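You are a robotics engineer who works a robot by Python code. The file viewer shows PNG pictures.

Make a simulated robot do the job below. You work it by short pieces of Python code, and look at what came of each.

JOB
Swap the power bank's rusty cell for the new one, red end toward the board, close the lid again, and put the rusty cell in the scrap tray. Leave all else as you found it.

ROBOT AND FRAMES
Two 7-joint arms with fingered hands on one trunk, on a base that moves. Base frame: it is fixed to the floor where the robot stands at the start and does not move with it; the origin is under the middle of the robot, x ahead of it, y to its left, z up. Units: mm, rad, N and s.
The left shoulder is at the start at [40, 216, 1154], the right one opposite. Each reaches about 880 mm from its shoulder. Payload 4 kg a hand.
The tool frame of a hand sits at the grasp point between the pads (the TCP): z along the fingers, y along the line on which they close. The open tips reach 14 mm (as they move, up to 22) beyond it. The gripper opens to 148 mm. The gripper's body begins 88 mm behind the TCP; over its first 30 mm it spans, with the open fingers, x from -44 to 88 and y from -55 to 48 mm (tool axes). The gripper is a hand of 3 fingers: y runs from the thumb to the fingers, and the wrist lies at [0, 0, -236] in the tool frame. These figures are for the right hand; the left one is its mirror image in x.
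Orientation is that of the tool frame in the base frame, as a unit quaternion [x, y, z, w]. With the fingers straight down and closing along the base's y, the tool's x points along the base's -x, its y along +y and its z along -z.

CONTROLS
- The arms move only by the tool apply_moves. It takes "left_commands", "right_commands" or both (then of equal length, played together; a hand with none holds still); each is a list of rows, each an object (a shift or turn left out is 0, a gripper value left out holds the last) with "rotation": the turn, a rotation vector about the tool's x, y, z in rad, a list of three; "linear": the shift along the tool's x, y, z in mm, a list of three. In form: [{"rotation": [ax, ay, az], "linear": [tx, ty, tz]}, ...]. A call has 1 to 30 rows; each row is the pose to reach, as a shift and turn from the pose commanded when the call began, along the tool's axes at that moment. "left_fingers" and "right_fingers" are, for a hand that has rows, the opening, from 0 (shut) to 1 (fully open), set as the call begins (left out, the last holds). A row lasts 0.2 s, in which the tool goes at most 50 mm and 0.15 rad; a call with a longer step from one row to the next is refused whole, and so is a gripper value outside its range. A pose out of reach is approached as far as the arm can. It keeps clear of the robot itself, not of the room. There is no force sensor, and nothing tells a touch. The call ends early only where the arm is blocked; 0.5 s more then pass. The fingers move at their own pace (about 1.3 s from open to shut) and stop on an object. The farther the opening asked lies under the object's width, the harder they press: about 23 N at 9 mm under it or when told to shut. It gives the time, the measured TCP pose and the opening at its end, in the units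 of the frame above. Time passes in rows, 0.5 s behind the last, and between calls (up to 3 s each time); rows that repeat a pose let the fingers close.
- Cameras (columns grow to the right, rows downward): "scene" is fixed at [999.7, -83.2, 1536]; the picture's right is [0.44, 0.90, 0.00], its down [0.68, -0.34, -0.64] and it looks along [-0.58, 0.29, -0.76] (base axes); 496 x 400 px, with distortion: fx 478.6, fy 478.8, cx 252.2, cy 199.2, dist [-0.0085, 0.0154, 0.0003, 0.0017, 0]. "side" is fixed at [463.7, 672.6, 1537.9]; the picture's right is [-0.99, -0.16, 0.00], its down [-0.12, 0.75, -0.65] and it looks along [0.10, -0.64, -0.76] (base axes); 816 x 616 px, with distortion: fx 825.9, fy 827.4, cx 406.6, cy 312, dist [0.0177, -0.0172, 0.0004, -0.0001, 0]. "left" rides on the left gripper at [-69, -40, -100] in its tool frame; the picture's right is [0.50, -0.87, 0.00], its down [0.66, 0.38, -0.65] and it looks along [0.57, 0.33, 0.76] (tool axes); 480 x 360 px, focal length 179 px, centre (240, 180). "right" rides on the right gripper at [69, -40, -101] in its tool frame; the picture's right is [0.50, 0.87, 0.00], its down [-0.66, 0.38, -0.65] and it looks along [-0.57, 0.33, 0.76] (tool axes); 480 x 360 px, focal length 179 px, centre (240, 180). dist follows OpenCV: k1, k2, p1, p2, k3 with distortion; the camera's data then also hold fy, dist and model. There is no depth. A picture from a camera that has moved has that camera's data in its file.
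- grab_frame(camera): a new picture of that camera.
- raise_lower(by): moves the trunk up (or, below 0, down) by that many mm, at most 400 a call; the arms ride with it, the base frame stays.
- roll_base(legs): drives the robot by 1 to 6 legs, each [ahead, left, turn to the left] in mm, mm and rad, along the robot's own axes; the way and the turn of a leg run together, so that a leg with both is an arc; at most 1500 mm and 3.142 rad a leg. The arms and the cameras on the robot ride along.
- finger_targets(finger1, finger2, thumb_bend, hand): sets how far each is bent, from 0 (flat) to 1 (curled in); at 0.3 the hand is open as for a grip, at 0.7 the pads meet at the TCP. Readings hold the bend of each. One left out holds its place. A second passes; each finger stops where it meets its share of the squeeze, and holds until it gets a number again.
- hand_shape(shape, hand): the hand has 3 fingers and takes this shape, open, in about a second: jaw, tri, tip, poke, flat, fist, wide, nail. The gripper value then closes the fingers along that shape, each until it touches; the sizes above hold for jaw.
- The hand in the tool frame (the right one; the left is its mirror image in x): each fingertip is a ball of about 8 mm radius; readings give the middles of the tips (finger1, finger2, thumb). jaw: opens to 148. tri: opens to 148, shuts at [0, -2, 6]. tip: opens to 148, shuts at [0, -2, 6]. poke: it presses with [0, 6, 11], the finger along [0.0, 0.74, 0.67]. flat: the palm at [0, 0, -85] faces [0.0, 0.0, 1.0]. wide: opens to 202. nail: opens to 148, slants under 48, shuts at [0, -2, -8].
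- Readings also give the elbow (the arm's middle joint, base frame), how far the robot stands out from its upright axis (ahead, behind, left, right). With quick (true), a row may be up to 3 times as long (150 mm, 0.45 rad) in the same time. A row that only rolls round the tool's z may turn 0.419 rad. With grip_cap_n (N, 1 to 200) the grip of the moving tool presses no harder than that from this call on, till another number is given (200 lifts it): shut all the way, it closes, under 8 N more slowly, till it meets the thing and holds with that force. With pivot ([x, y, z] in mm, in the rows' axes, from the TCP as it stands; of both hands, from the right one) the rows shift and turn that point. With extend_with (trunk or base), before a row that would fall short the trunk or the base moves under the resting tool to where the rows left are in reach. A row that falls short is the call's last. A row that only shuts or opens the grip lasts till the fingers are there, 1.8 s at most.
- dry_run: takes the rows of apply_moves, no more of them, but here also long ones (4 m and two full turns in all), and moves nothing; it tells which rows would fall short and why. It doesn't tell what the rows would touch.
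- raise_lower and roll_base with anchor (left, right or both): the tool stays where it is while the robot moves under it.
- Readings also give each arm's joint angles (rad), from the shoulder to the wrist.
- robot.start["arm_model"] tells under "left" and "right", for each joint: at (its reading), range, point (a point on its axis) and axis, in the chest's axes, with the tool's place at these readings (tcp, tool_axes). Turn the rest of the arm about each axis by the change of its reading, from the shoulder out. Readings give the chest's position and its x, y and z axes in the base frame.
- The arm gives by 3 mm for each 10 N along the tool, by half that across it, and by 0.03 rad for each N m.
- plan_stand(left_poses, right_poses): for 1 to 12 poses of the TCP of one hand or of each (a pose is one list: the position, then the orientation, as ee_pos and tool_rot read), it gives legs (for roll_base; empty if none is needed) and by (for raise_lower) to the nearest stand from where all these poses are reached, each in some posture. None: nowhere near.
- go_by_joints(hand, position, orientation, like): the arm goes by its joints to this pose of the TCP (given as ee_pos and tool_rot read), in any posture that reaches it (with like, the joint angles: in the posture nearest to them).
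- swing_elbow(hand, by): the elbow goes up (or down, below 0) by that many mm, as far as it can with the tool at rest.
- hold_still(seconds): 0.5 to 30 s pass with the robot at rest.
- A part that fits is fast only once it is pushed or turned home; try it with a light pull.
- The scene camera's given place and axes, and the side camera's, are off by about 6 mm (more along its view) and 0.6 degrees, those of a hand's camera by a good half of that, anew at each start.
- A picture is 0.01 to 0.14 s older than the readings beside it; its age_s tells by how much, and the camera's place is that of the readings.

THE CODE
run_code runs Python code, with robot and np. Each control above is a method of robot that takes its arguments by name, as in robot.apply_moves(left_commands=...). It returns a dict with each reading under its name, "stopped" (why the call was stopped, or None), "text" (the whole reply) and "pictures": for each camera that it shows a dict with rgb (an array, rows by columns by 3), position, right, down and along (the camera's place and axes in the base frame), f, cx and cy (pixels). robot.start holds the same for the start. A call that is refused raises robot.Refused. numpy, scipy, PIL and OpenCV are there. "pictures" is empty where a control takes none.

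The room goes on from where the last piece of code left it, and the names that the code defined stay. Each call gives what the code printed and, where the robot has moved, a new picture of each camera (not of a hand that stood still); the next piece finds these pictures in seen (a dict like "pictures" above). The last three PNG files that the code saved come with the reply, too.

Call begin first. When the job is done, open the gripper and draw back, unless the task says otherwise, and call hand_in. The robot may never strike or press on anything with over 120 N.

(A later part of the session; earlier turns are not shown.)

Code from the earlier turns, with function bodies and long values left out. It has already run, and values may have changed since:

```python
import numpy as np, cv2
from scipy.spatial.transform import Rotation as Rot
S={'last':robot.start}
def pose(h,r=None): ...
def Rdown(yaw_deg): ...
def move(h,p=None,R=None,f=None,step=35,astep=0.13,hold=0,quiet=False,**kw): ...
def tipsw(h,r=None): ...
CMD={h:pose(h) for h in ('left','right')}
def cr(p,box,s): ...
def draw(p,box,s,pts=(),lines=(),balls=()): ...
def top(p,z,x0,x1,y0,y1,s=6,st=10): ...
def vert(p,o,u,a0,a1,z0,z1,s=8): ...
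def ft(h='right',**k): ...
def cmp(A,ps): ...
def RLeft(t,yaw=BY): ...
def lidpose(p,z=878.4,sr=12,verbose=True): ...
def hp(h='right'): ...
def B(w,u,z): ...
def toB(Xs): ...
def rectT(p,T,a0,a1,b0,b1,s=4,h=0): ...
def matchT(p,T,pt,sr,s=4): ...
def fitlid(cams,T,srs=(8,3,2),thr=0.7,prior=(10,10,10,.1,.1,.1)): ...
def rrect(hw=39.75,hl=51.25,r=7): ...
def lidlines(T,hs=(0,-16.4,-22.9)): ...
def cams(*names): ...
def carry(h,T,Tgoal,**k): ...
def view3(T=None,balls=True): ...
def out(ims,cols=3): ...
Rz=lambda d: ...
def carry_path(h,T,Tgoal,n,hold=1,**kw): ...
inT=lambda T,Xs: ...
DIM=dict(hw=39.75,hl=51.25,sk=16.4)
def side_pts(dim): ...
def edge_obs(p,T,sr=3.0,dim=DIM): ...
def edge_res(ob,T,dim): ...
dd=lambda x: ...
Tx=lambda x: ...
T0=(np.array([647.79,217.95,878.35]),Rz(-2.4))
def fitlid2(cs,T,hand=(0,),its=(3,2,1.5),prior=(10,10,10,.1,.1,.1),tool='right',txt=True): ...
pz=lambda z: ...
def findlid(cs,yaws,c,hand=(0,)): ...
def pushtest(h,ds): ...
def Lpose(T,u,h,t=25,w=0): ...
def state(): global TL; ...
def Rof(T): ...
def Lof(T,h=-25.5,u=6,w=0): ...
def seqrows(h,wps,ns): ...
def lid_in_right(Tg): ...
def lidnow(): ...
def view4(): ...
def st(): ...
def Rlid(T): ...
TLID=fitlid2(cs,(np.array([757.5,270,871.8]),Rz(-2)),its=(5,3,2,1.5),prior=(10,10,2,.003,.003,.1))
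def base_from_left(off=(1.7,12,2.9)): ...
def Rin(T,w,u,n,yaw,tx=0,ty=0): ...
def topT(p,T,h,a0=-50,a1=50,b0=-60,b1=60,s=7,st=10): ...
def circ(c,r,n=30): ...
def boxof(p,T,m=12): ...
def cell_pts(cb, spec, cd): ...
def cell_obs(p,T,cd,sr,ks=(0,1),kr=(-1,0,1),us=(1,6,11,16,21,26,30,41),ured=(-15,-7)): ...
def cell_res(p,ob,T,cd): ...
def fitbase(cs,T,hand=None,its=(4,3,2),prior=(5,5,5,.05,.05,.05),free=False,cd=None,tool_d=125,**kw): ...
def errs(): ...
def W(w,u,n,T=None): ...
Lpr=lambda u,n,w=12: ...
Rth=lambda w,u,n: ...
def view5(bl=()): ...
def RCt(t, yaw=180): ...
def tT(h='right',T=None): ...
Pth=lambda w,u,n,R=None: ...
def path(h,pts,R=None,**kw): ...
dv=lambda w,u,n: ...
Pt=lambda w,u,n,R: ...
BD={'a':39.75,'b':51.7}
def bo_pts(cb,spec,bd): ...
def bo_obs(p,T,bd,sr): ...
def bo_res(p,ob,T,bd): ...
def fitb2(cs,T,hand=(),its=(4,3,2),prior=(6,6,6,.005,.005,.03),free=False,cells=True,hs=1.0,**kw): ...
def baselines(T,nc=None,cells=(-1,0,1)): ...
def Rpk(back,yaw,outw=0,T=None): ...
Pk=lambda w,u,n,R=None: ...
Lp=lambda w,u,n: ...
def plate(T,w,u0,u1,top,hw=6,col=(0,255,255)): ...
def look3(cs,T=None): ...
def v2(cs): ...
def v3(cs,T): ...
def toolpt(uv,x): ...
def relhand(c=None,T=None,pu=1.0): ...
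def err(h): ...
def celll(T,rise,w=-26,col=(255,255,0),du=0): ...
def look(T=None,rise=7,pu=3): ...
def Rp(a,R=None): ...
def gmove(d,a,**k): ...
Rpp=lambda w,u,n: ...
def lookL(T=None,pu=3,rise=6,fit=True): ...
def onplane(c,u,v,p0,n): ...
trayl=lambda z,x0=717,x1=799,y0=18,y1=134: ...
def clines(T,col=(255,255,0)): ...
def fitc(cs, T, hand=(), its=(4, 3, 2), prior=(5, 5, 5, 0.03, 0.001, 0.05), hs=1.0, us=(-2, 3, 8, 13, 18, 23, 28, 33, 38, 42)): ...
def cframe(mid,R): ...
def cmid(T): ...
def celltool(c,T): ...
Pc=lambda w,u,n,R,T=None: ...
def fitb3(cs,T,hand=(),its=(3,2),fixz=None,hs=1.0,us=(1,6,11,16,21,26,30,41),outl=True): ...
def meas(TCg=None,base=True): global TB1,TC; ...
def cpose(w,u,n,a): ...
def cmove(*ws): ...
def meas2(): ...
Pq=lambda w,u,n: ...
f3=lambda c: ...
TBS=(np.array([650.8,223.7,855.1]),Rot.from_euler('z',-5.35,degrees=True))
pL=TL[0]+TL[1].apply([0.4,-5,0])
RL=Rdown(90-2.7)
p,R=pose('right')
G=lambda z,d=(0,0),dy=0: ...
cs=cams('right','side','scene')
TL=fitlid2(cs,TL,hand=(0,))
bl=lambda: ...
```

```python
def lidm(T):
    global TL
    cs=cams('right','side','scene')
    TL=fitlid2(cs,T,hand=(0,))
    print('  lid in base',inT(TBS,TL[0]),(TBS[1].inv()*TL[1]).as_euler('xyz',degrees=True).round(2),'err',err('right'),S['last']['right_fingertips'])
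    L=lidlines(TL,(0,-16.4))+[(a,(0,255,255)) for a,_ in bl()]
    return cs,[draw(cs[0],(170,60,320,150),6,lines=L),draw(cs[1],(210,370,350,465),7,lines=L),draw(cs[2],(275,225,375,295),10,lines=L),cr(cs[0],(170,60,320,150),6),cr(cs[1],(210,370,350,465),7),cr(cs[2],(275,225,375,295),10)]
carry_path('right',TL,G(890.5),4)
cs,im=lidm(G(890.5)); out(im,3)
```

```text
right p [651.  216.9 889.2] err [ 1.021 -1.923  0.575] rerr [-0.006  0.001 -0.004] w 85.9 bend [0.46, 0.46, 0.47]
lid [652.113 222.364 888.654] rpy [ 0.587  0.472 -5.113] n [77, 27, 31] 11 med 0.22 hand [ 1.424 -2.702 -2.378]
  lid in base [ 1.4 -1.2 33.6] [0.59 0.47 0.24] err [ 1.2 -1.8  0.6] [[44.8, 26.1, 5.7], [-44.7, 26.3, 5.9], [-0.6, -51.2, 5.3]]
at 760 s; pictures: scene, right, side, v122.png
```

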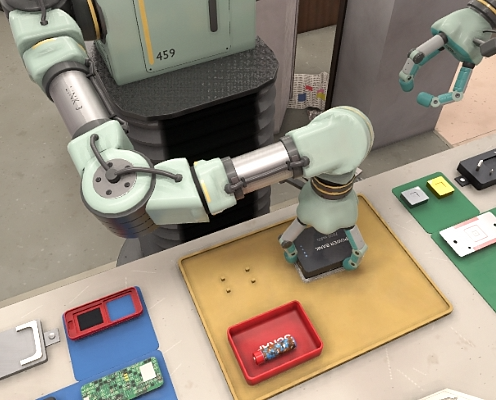

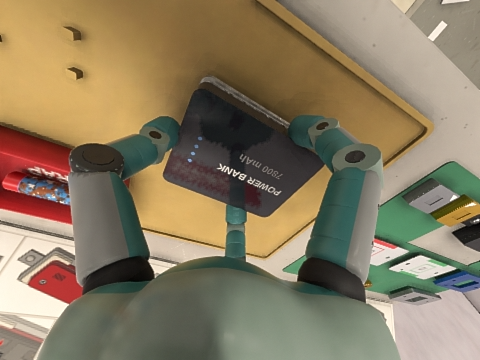

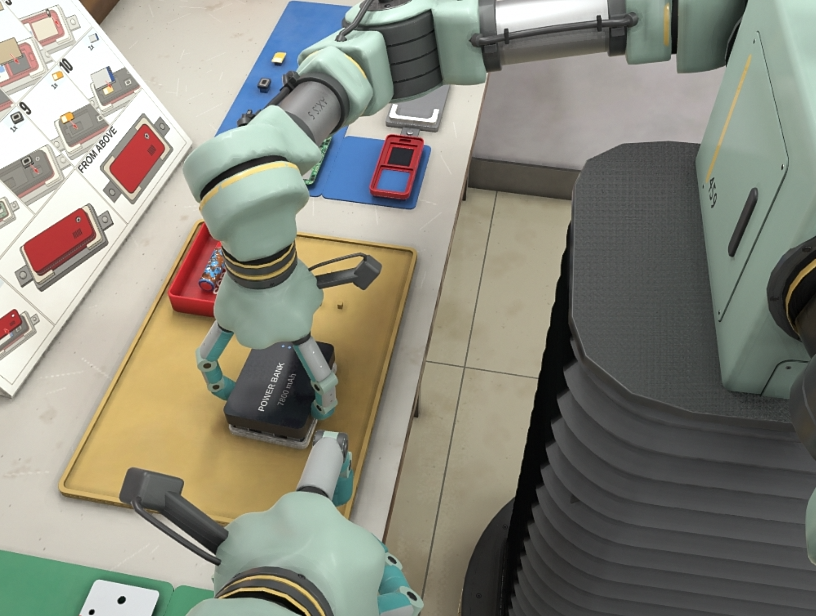

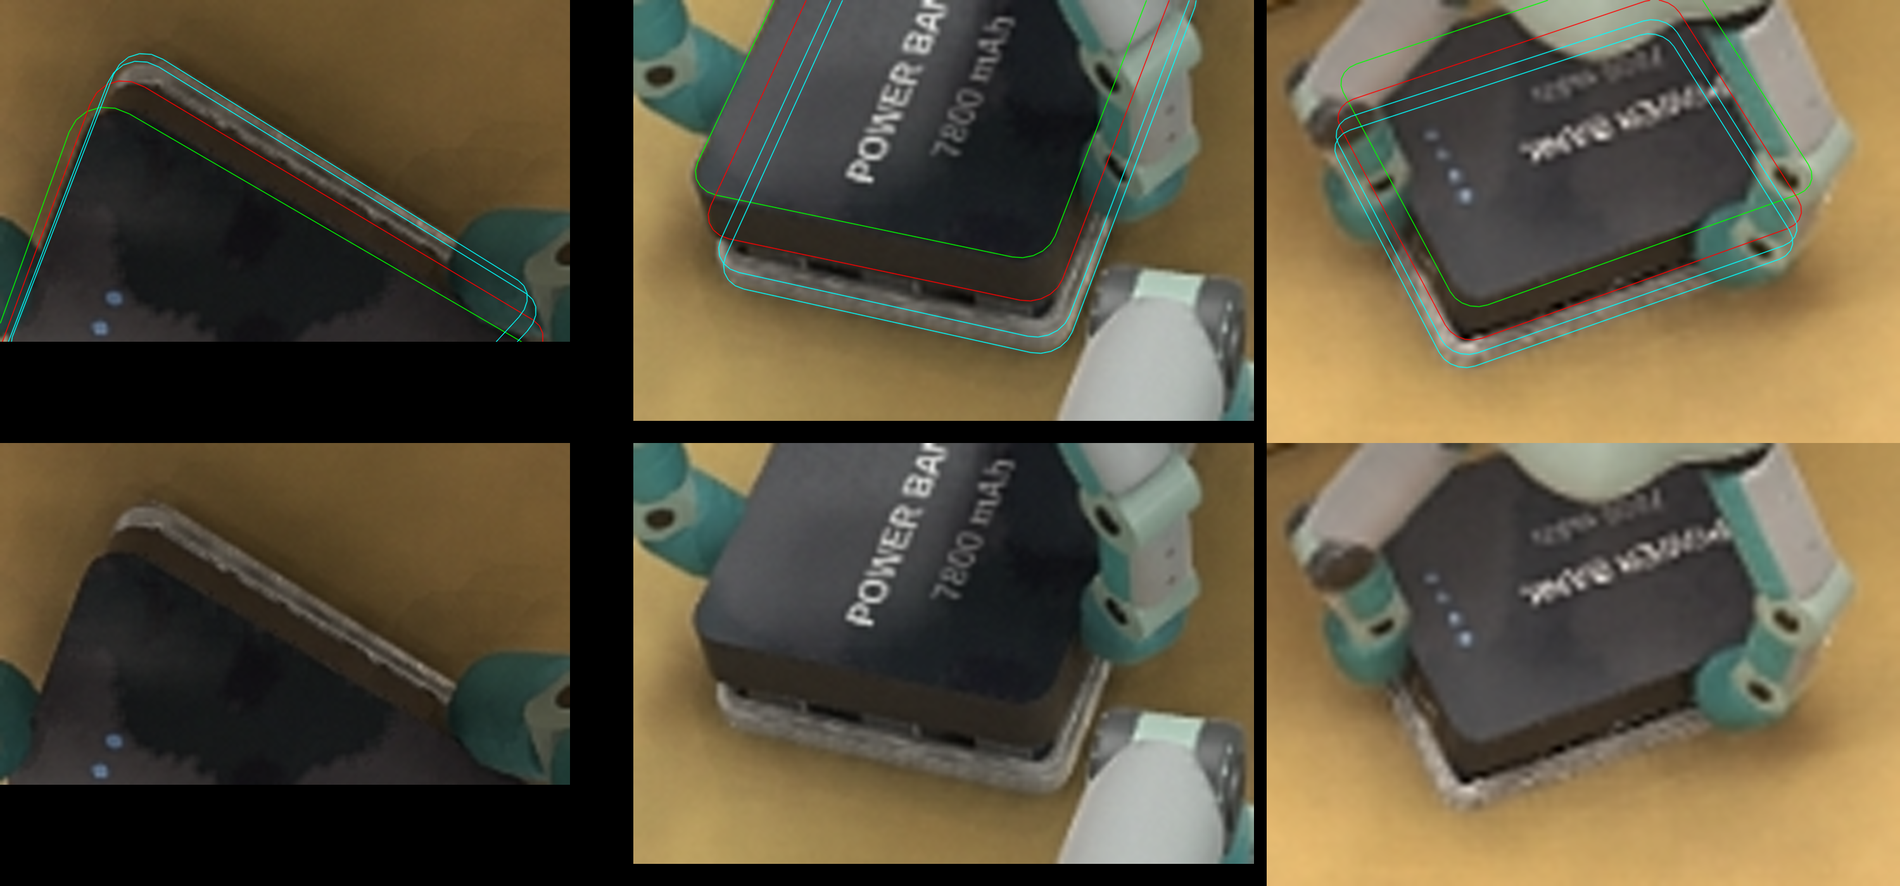

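```python
print(BD,DIM,T0[0])
TLh=fitlid2(cs[:1],G(890.5),hand=())
TBh,_=fitb2(cs[:1],TBS,cells=False,prior=(6,6,.01,.0005,.0005,.03),its=(3,2))
print('lid in base (hand)',inT(TBh,TLh[0]),(TBh[1].inv()*TLh[1]).as_euler('xyz',degrees=True).round(2))
TLf=fitlid2(cs[1:],G(890.5),hand=())
TBf,_=fitb2(cs[1:],TBS,cells=False,prior=(6,6,.01,.0005,.0005,.03),its=(3,2))
print('lid in base (fixed)',inT(TBf,TLf[0]),(TBf[1].inv()*TLf[1]).as_euler('xyz',degrees=True).round(2))
L=lidlines(TLh,(0,-16.4))+[(a,(0,255,255)) for a,_ in baselines(TBh,cells=())]
g=lambda im:np.clip(255*(im/255.)**0.6,0,255).astype(np.uint8)
out([g(draw(cs[0],(180,65,250,125),12,lines=L)),g(cr(cs[0],(180,65,250,125),12))],2)
```

```text
{'a': 39.75, 'b': 51.7} {'hw': 39.75, 'hl': 51.7, 'sk': 16.25} [647.79 217.95 878.35]
lid [650.655 225.061 891.093] rpy [ 0.518  0.456 -5.217] n [75] 6 med 0.2 hand []
base [650.718 223.708 855.1  ] rpy [-0.    -0.    -5.292] n [0] [12] med 0.02  hand []
lid in base (hand) [-0.2  1.3 36. ] [0.52 0.46 0.08]
lid [652.11  222.416 888.684] rpy [ 0.725  0.626 -4.916] n [28, 32] 5 med 0.27 hand []
base [650.979 223.323 855.101] rpy [ 0.    -0.001 -5.322] n [0, 0] [16, 13] med 0.38  hand []
lid in base (fixed) [ 1.2 -0.8 33.6] [0.72 0.63 0.41]
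at 760 s; pictures: v123.png
```

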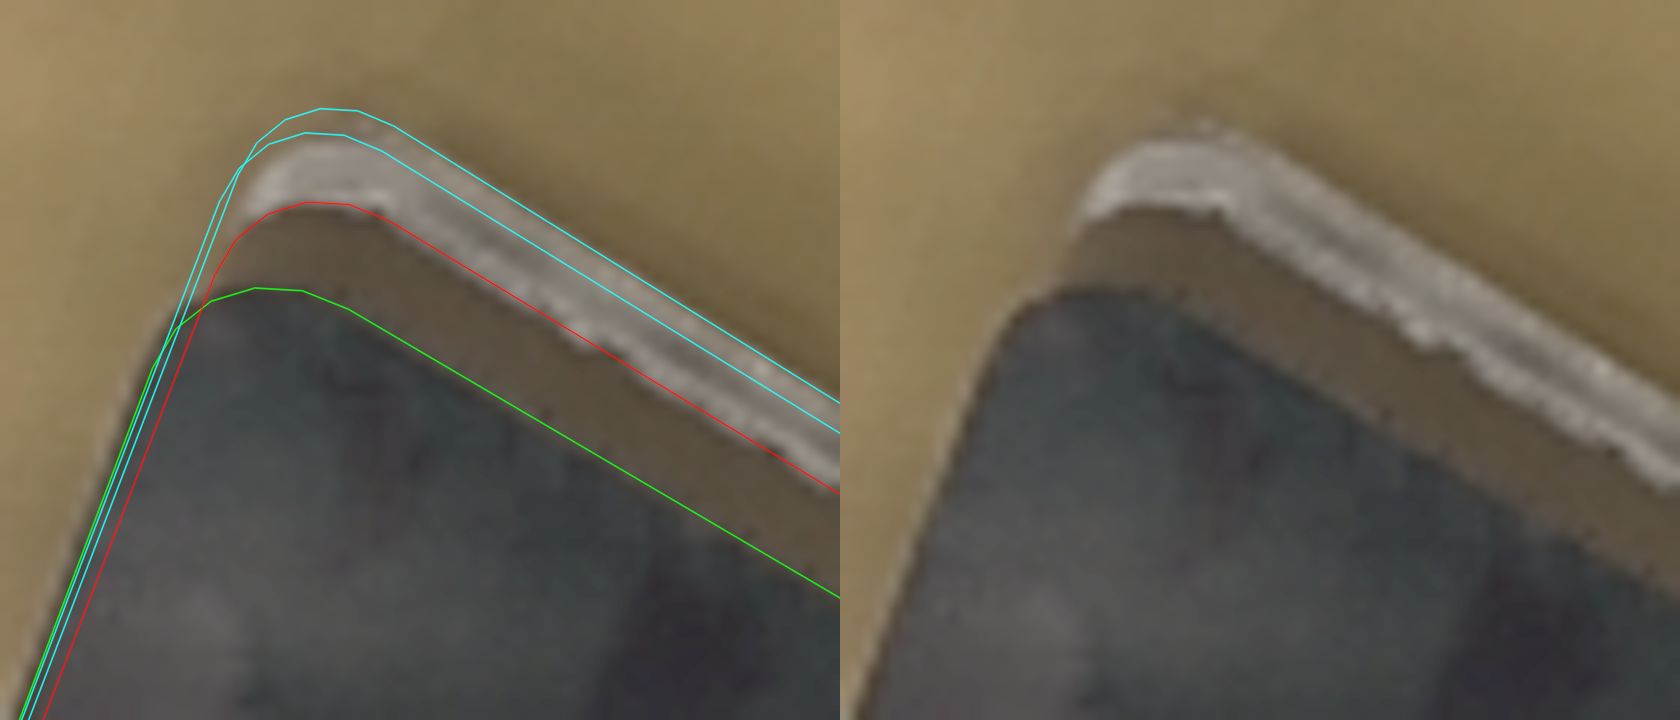

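```python
Test=(W(0.6,-0.2,34.0,TBS),TBS[1]*Rot.from_euler('xyz',[0.55,0.5,0.15],degrees=True))
carry_path('right',Test,G(884.2),4,hold=2)
def lidm2(Tg):
    cs=cams('right','side','scene')
    TLh=fitlid2(cs[:1],Tg,hand=())
    TLf=fitlid2(cs[1:],Tg,hand=())
    dz=TLh[0][2]-TLf[0][2]
    TBh,_=fitb2(cs[:1],(TBS[0]+[0,0,dz/2],TBS[1]),cells=False,prior=(6,6,.01,.0005,.0005,.03),its=(3,2))
    TBf,_=fitb2(cs[1:],TBS,cells=False,prior=(6,6,.01,.0005,.0005,.03),its=(3,2))
    print('>> hand ',inT(TBh,TLh[0]),(TBh[1].inv()*TLh[1]).as_euler('xyz',degrees=True).round(2))
    print('>> fixed',inT(TBf,TLf[0]),(TBf[1].inv()*TLf[1]).as_euler('xyz',degrees=True).round(2),'err',err('right'),S['last']['right_fingertips'])
    L=lidlines(TLh,(0,-16.4))+[(a,(0,255,255)) for a,_ in baselines((TLh[0]*[1,1,0]+[0,0,TBh[0][2]],TBh[1]),cells=())]
    L2=lidlines(TLf,(0,-16.4))+[(a,(0,255,255)) for a,_ in baselines(TBf,cells=())]
    S['TLf'],S['TBf'],S['TLh']=TLf,TBf,TLh
    return cs,[g(draw(cs[0],(180,65,250,125),10,lines=L)),g(draw(cs[1],(210,375,350,465),6,lines=L2)),g(draw(cs[2],(275,225,375,295),8,lines=L2)),g(cr(cs[0],(180,65,250,125),10)),g(cr(cs[1],(210,375,350,465),6)),g(cr(cs[2],(275,225,375,295),8))]
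cs,im=lidm2(G(884.2)); out(im,3)
```

```text
right p [650.6 219.  884.2] err [ 1.208 -0.077  0.438] rerr [0.    0.003 0.001] w 85.9 bend [0.46, 0.46, 0.47]
lid [650.956 226.573 884.01 ] rpy [ 0.37   0.031 -5.19 ] n [75] 6 med 0.15 hand []
lid [650.374 224.635 884.42 ] rpy [ 0.485 -0.149 -5.031] n [48, 30] 5 med 0.21 hand []
base [651.633 223.621 854.895] rpy [-0.    0.   -5.35] n [0] [11] med 0.0  hand []
base [650.827 223.381 855.101] rpy [ 0.    -0.001 -5.324] n [0, 0] [14, 13] med 0.43  hand []
>> hand  [-0.9  2.9 29.1] [0.37 0.03 0.16]
>> fixed [-0.6  1.2 29.3] [ 0.48 -0.15  0.29] err [1.2 0.  0.4] [[44.8, 26.1, 5.7], [-44.7, 26.3, 5.9], [-0.6, -51.2, 5.3]]
at 761 s; pictures: scene, right, side, v124.png
```

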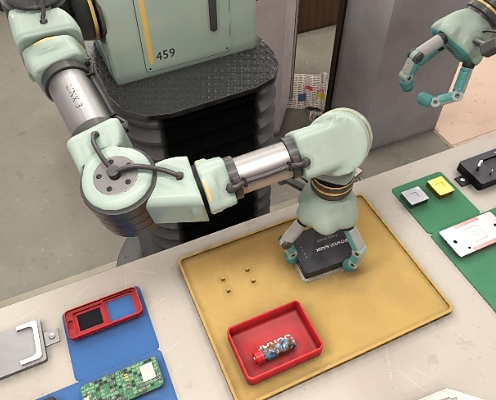

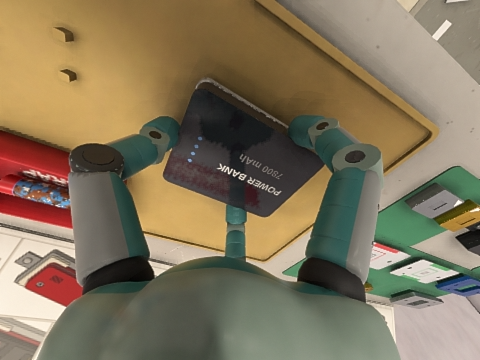

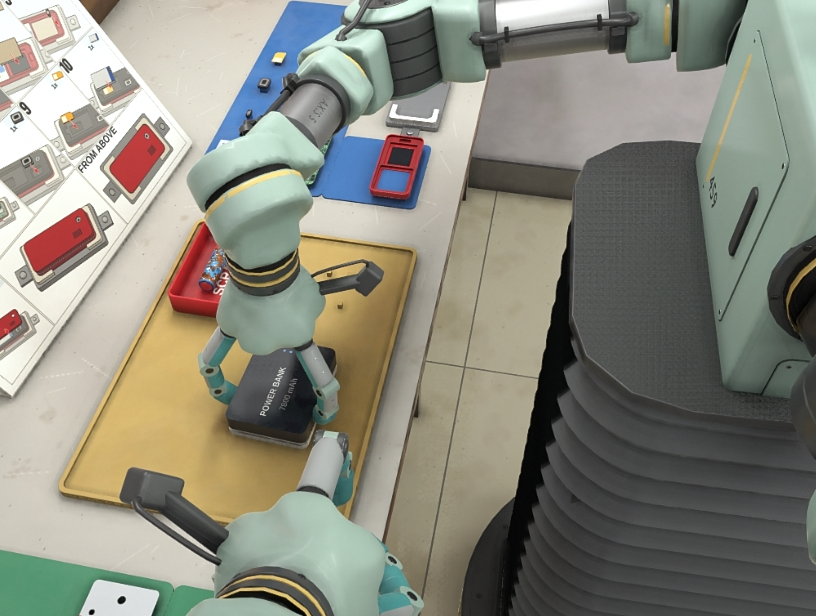

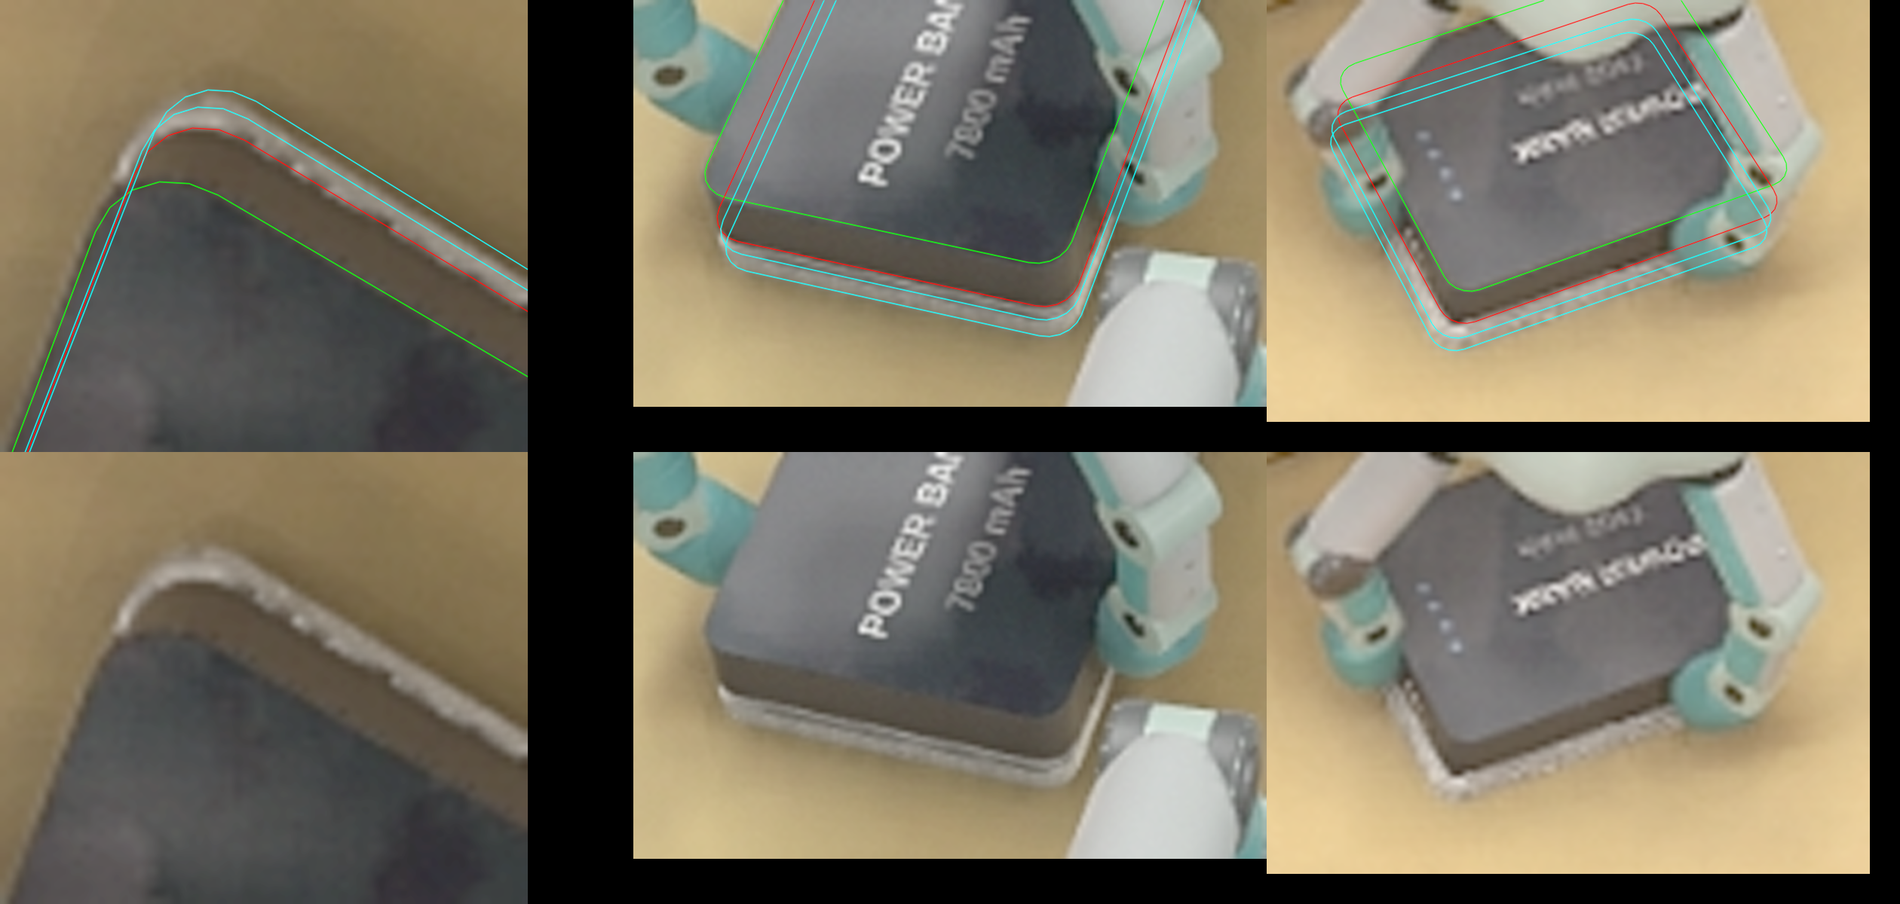

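```python
Test=(W(-0.7,1.05,29.2,TBS),TBS[1]*Rot.from_euler('xyz',[0.4,-0.05,0.2],degrees=True))
carry_path('right',Test,G(883.2),3,hold=2)
cs,im=lidm2(G(883.2)); out(im,3)
```

```text
right p [650.2 216.9 883.5] err [ 0.23  -1.065  0.797] rerr [-0.001  0.006  0.002] w 85.9 bend [0.46, 0.46, 0.47]
lid [652.299 223.147 883.967] rpy [-0.079  0.327 -5.219] n [70] 6 med 0.11 hand []
lid [651.738 223.536 884.224] rpy [-0.747 -0.166 -5.238] n [46, 26] 5 med 0.22 hand []
base [651.629 223.622 854.971] rpy [ 0.     0.    -5.376] n [0] [10] med 0.01  hand []
base [651.172 223.288 855.1  ] rpy [ 0.001 -0.    -5.258] n [0, 0] [12, 7] med 0.16  hand []
>> hand  [ 0.7 -0.4 29. ] [-0.08  0.33  0.16]
>> fixed [ 0.5  0.3 29.1] [-0.75 -0.17  0.02] err [ 0.3 -1.   0.8] [[44.8, 26.1, 5.7], [-44.7, 26.3, 5.9], [-0.6, -51.2, 5.3]]
at 762 s; pictures: scene, side, v125.png
```

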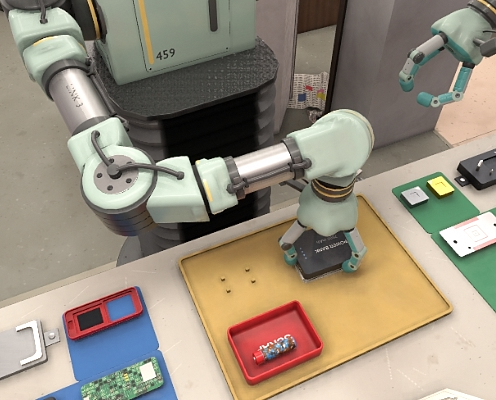

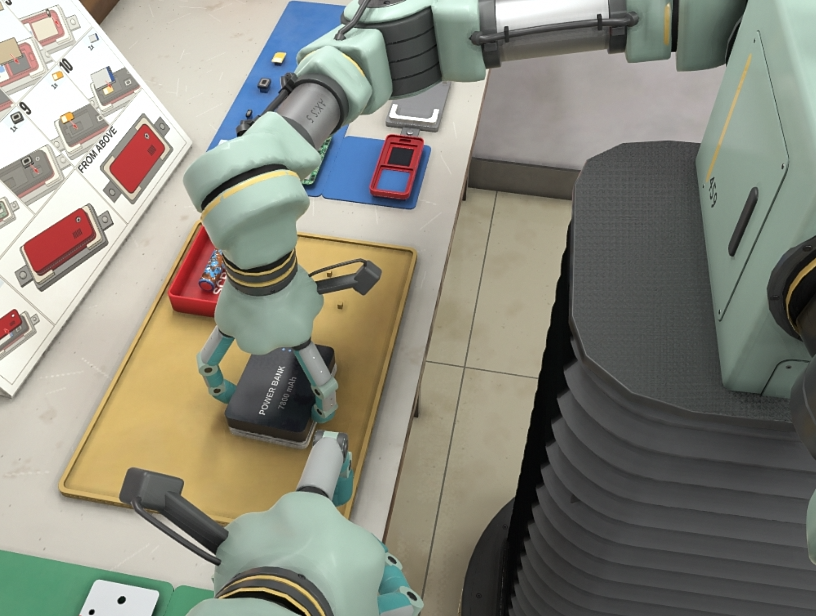

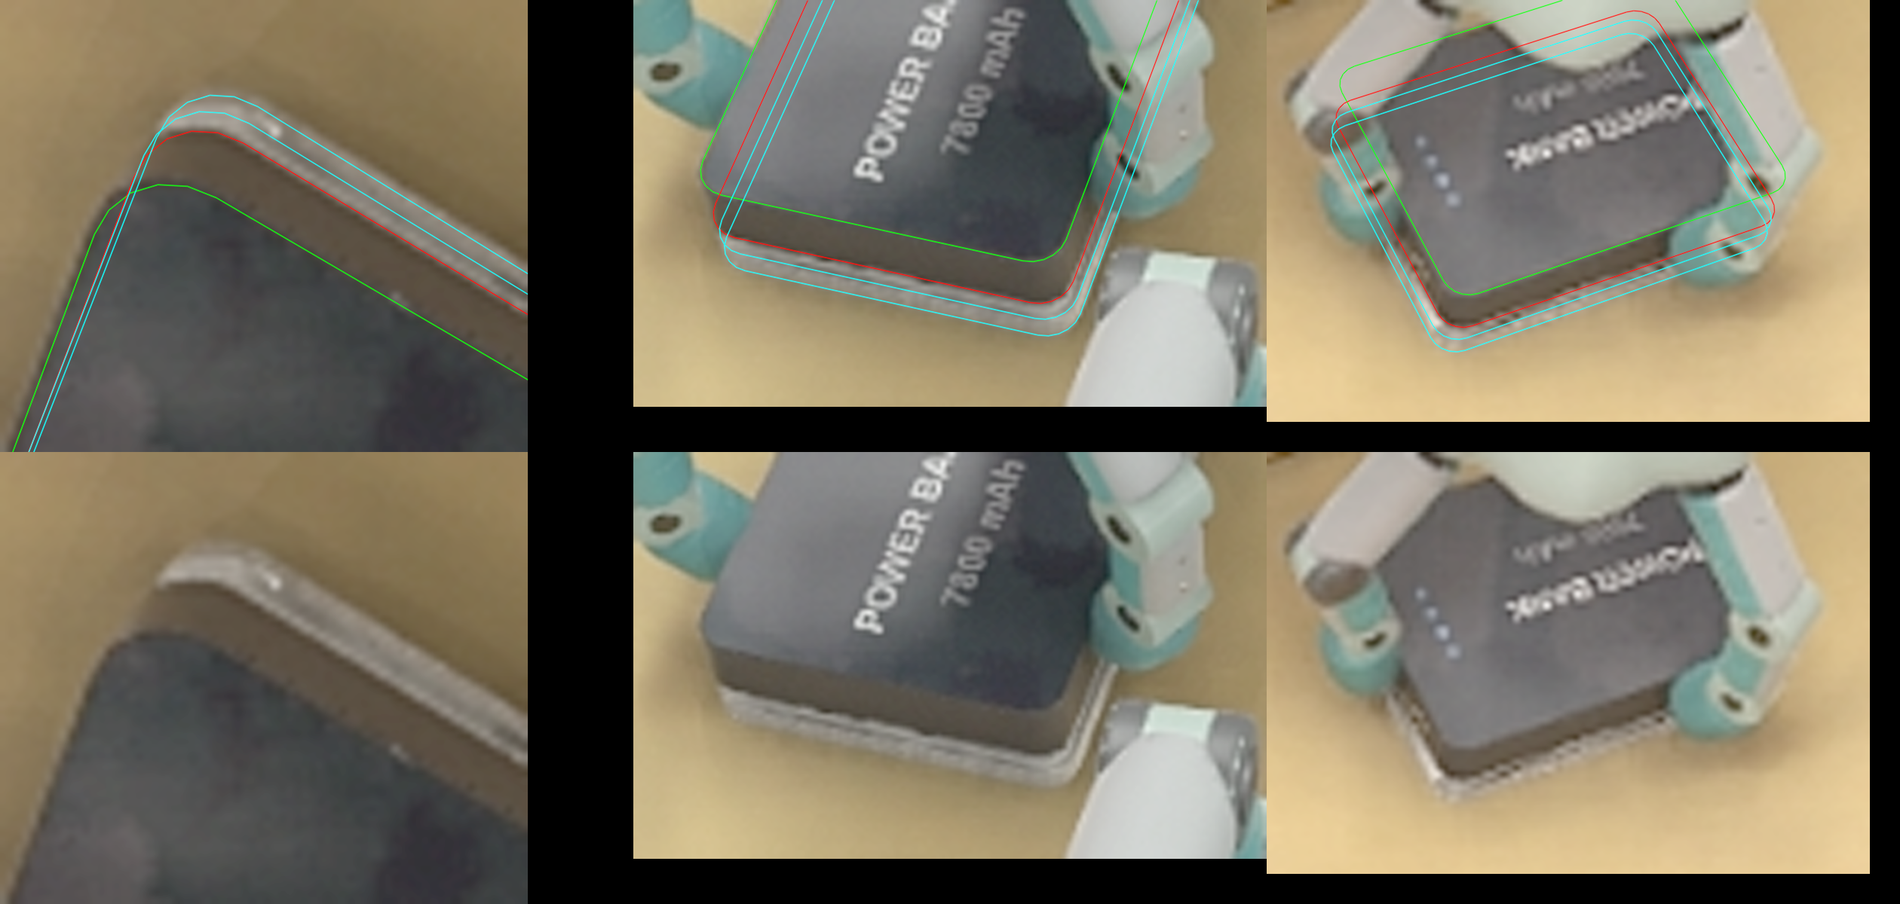

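```python
p0=CMD['right'][0].copy()
path('right',[p0+dv(-0.3,0,-k) for k in (0.7,1.5,2.3,3.1,3.9,4.7,5.5,5.5,5.5)])
cs,im=lidm2(G(880)); out(im,3)
```

```text
right p [650.8 218.6 878.9] err [1.128 0.607 1.697] rerr [-0.001  0.006  0.002] w 85.9 bend [0.46, 0.46, 0.47]
lid [650.497 223.035 880.346] rpy [-0.029  0.19  -5.144] n [75] 6 med 0.12 hand []
lid [650.909 223.554 878.839] rpy [-0.504 -0.091 -5.089] n [49, 30] 5 med 0.22 hand []
base [650.925 223.688 855.854] rpy [ 0.     0.    -5.382] n [0] [11] med 0.02  hand []
base [650.758 223.209 855.101] rpy [ 0.    -0.001 -5.14 ] n [0, 0] [14, 12] med 0.21  hand []
>> hand  [-0.4 -0.7 24.5] [-0.03  0.19  0.24]
>> fixed [ 0.1  0.4 23.7] [-0.5  -0.09  0.05] err [1.1 0.7 1.7] [[44.8, 26.1, 5.7], [-44.3, 26.6, 5.3], [-0.6, -51.2, 5.3]]
at 764 s; pictures: scene, right, side, v126.png
```

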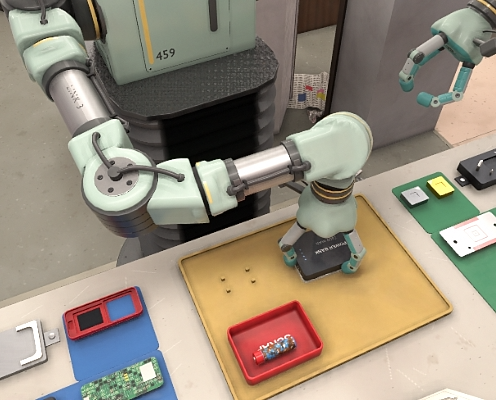

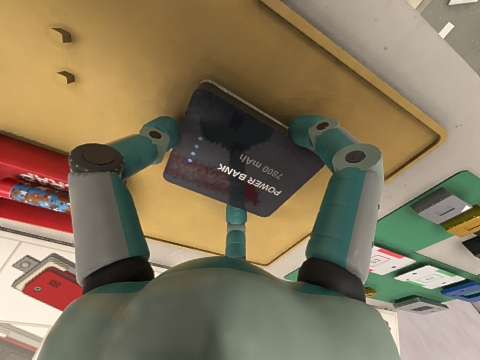

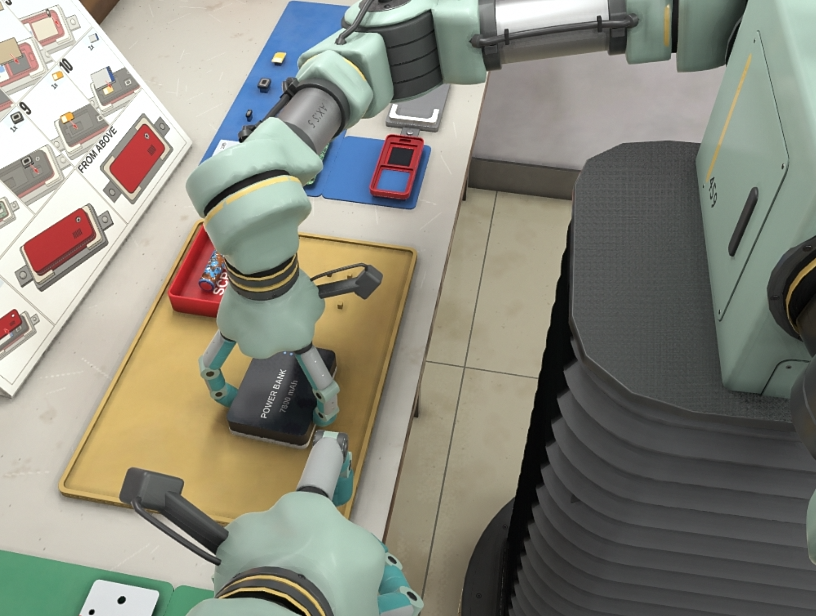

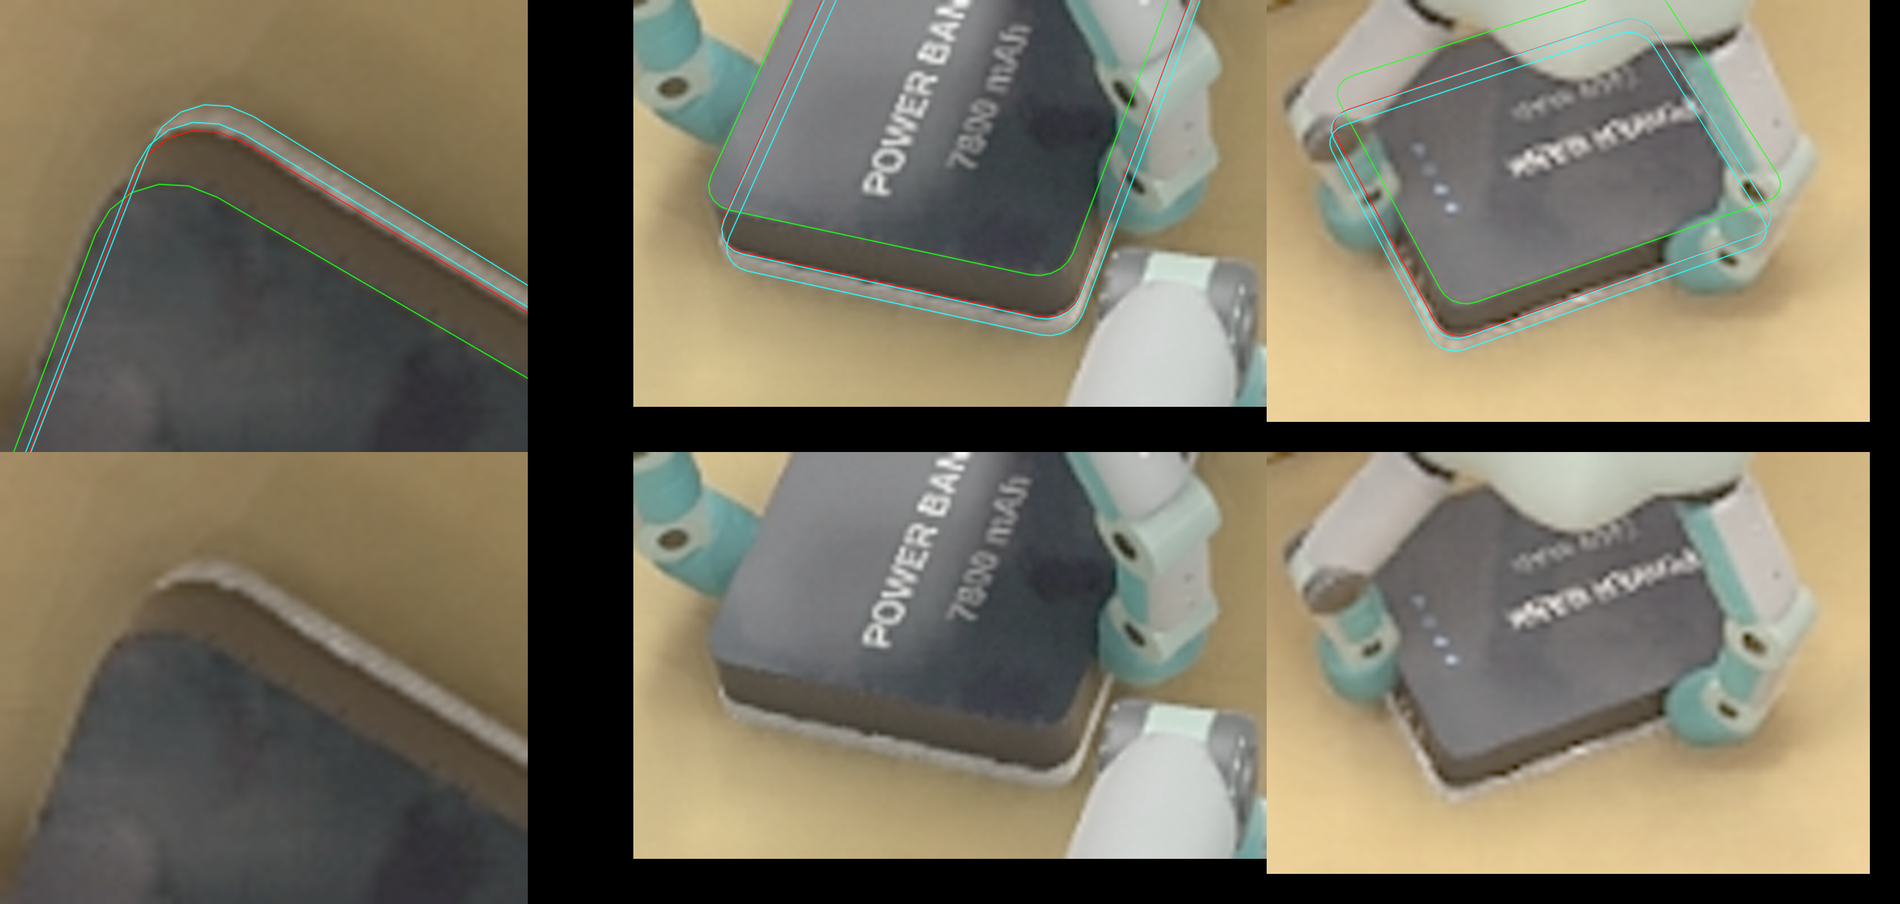

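```python
p0=CMD['right'][0].copy()
path('right',[p0+dv(0,0,-k) for k in (1,2,3,4,4,4)])
cs,im=lidm2(G(878.5))
path('right',[p0+dv(0,0,-k) for k in (2.5,1,1)])
move('right',f=0.75,hold=4,quiet=True)
move('right',p0+[0,0,45],step=10,quiet=True)
cs=cams('right','side','scene')
TL=fitlid2(cs,G(878.5),hand=(0,))
move('right',f=0.0,hold=7,quiet=True); print(S['last']['right_fingertips'])
out(im[3:]+[g(cr(cs[0],(160,40,340,200),4)),g(cr(cs[1],(210,335,350,465),6)),g(cr(cs[2],(275,215,375,295),8))],3)
```

```text
right p [651.5 217.  876.6] err [ 1.828 -0.993  3.397] rerr [0.001 0.004 0.   ] w 85.9 bend [0.46, 0.46, 0.47]
lid [651.206 224.024 878.277] rpy [-0.154  0.219 -5.381] n [66] 6 med 0.08 hand []
lid [650.927 223.622 878.065] rpy [-0.207 -0.061 -5.185] n [48, 30] 5 med 0.17 hand []
base [651.239 223.659 855.206] rpy [-0.     0.    -5.334] n [0] [11] med 0.03  hand []
base [650.731 223.147 855.1  ] rpy [-0.    -0.    -5.331] n [0, 0] [11, 11] med 0.27  hand []
>> hand  [-0.1  0.4 23.1] [-0.15  0.22 -0.05]
>> fixed [ 0.2  0.5 23. ] [-0.21 -0.06  0.15] err [ 1.9 -0.8  3.4] [[44.8, 26.1, 5.7], [-44.3, 26.6, 5.3], [0.3, -50.0, 6.0]]
right p [651.4 217.2 877. ] err [ 1.728 -0.793  0.797] rerr [-0.001  0.006  0.   ] w 85.9 bend [0.46, 0.46, 0.47]
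lid [650.838 223.962 878.135] rpy [-0.091 -0.017 -5.378] n [79, 74, 80] 12 med 0.1 hand [-0.995  0.055  0.126]
[[5.6, 3.2, 6.7], [-4.7, 2.9, 6.1], [-0.1, -6.3, 5.6]]
at 776 s; pictures: scene, right, side, v127.png
```

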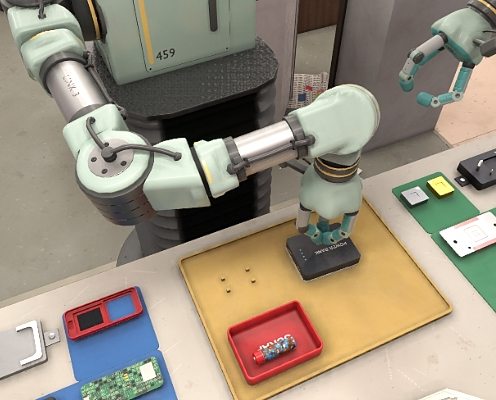

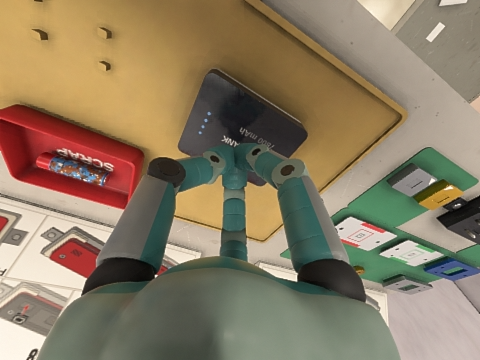

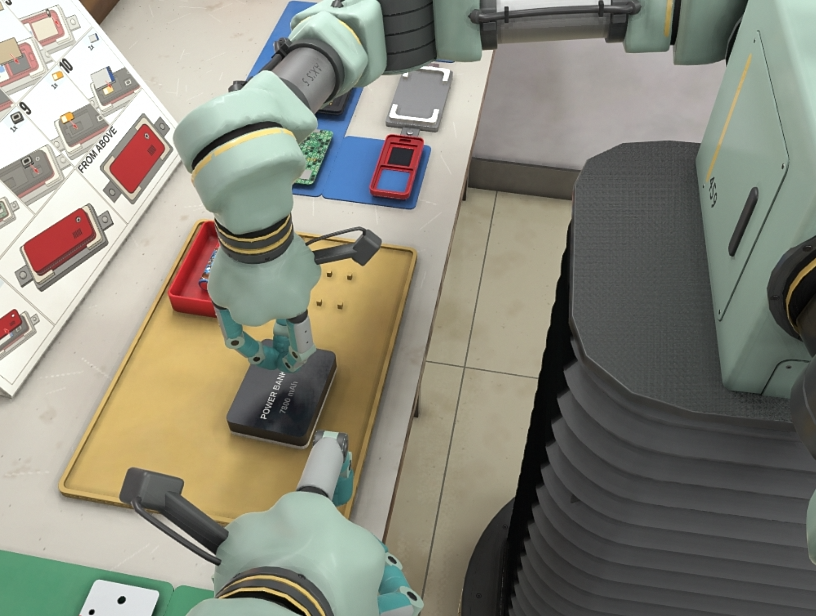

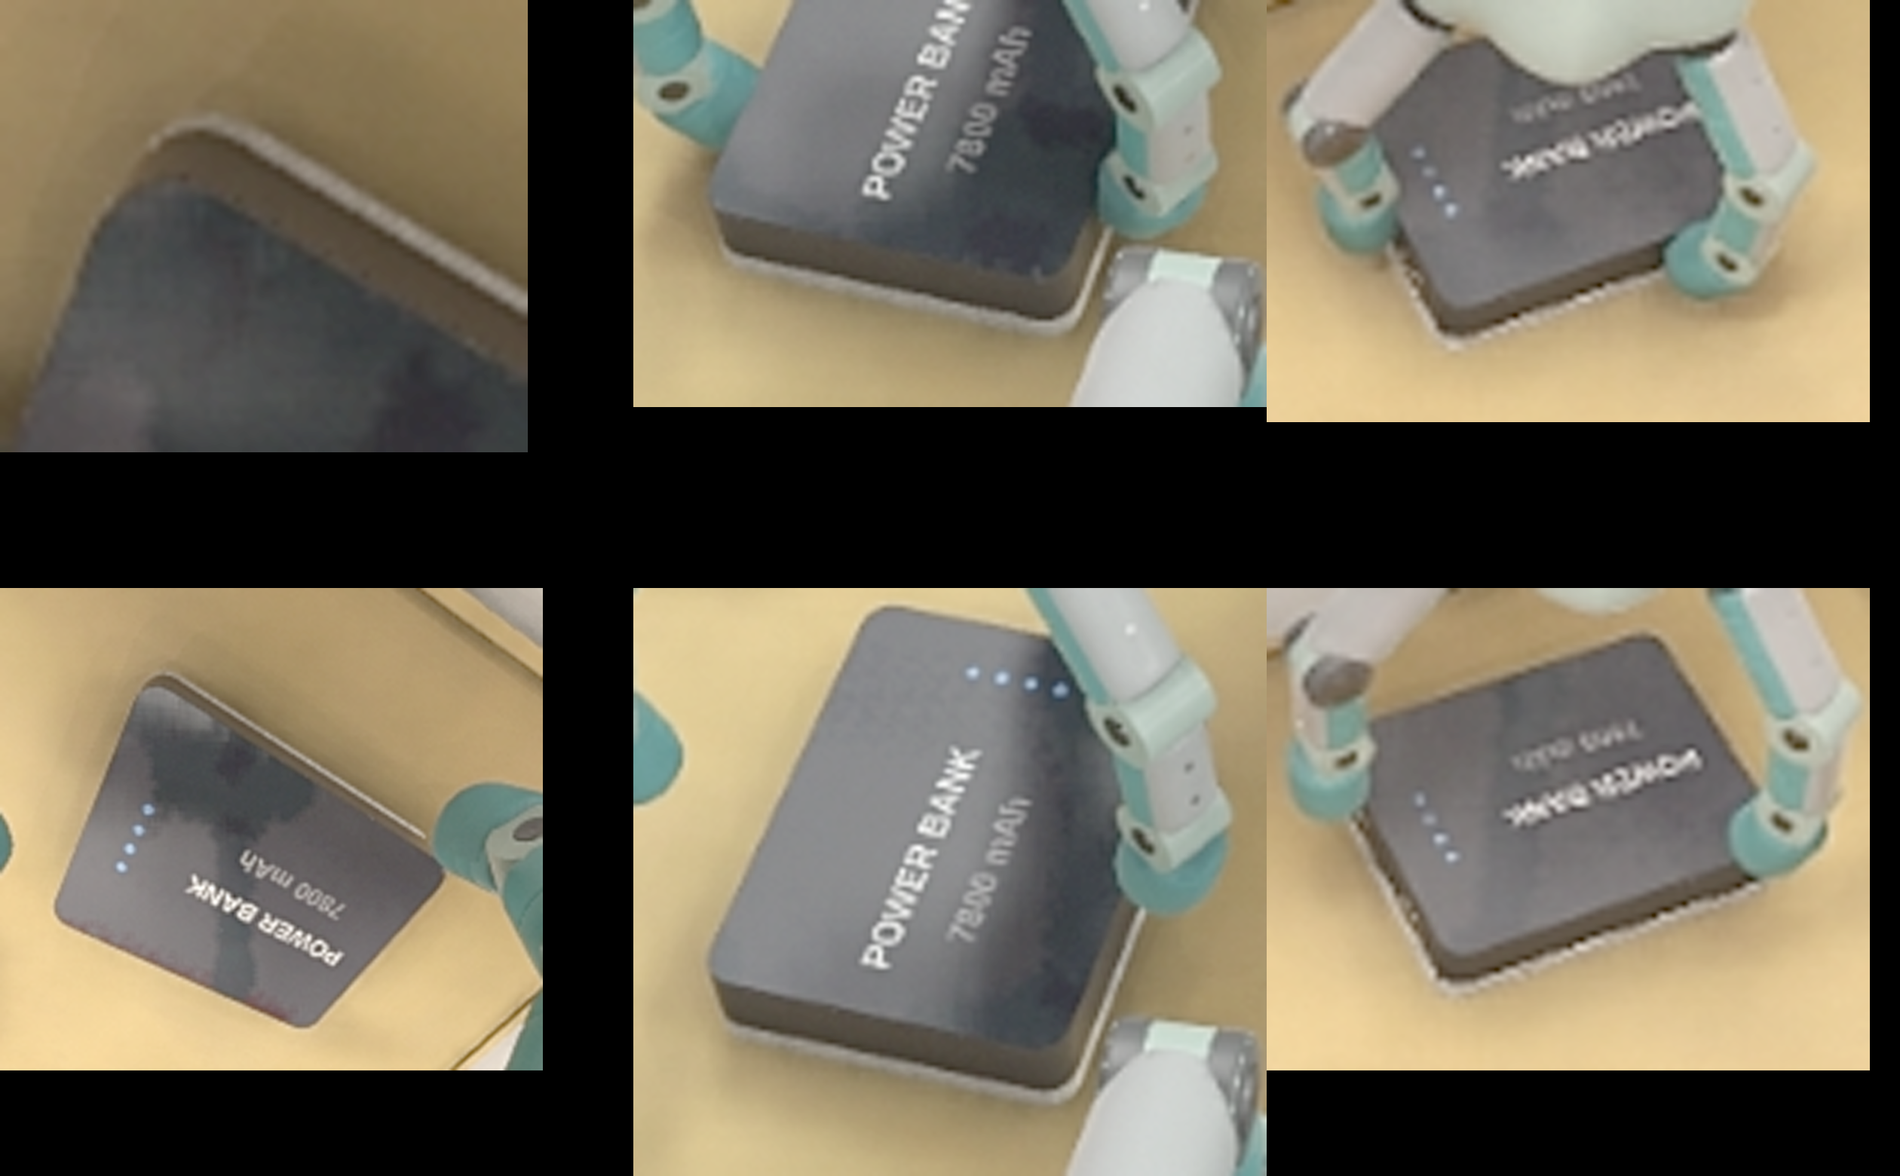

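```python
RP=Rdown(90-5.35)
Q=lambda u,z:np.array([*(TL[0]+TL[1].apply([0,u+1.8,0]))[:2],z])-[0.8,-0.3,0]
for u,zz in ((0,879.5),(-24,881),(26,881),(0,880)):
    move('right',Q(u,899),RP,step=12,quiet=True)
    path('right',[Q(u,z) for z in (895,892,889,886,883,zz,zz,zz,zz,zz)])
    p_=[Q(u,z) for z in (884,888,892,899)]
    path('right',p_)
move('right',Q(-6,925),RP,step=12,quiet=True)
move('right',f=0.75,hold=6,quiet=True)
cs=cams('right','side','scene')
TL=fitlid2(cs,TL,hand=(0,))
out([g(cr(cs[0],(160,40,340,200),4)),g(cr(cs[1],(210,335,350,465),6)),g(cr(cs[2],(275,215,375,295),8))],3)
```

```text
right p [652.5 226.4 891. ] err [ 2.293  0.346 11.5  ] rerr [ 0.006 -0.006  0.001] w 0.1 bend [0.71, 0.71, 0.71]
right p [651.9 225.3 899.9] err [ 1.693 -0.754  0.9  ] rerr [-0.004  0.     0.003] w 0.1 bend [0.71, 0.71, 0.71]
right p [649.8 202.4 891.5] err [ 1.843  0.24  10.5  ] rerr [ 0.004 -0.004  0.001] w 0.1 bend [0.71, 0.71, 0.71]
right p [649.3 201.5 897.9] err [ 1.343 -0.66  -1.1  ] rerr [-0.002  0.002  0.003] w 0.1 bend [0.71, 0.71, 0.71]
right p [653.1 252.8 892.2] err [ 0.456  0.86  11.2  ] rerr [ 0.006 -0.004  0.003] w 0.1 bend [0.71, 0.71, 0.71]
right p [652.3 250.9 898.7] err [-0.344 -1.04  -0.3  ] rerr [-0.002  0.002  0.001] w 0.1 bend [0.71, 0.71, 0.71]
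right p [649.9 225.8 891.9] err [-0.307 -0.254 11.9  ] rerr [ 0.004 -0.006  0.003] w 0.1 bend [0.71, 0.71, 0.71]
right p [652.  225.4 900.7] err [ 1.793 -0.654  1.7  ] rerr [-0.002  0.002  0.003] w 0.1 bend [0.71, 0.71, 0.71]
lid [650.67  224.096 878.124] rpy [-0.086  0.058 -5.38 ] n [93, 73, 80] 12 med 0.12 hand [ 0.429 -0.308  0.663]
at 798 s; pictures: scene, right, side, v128.png
```

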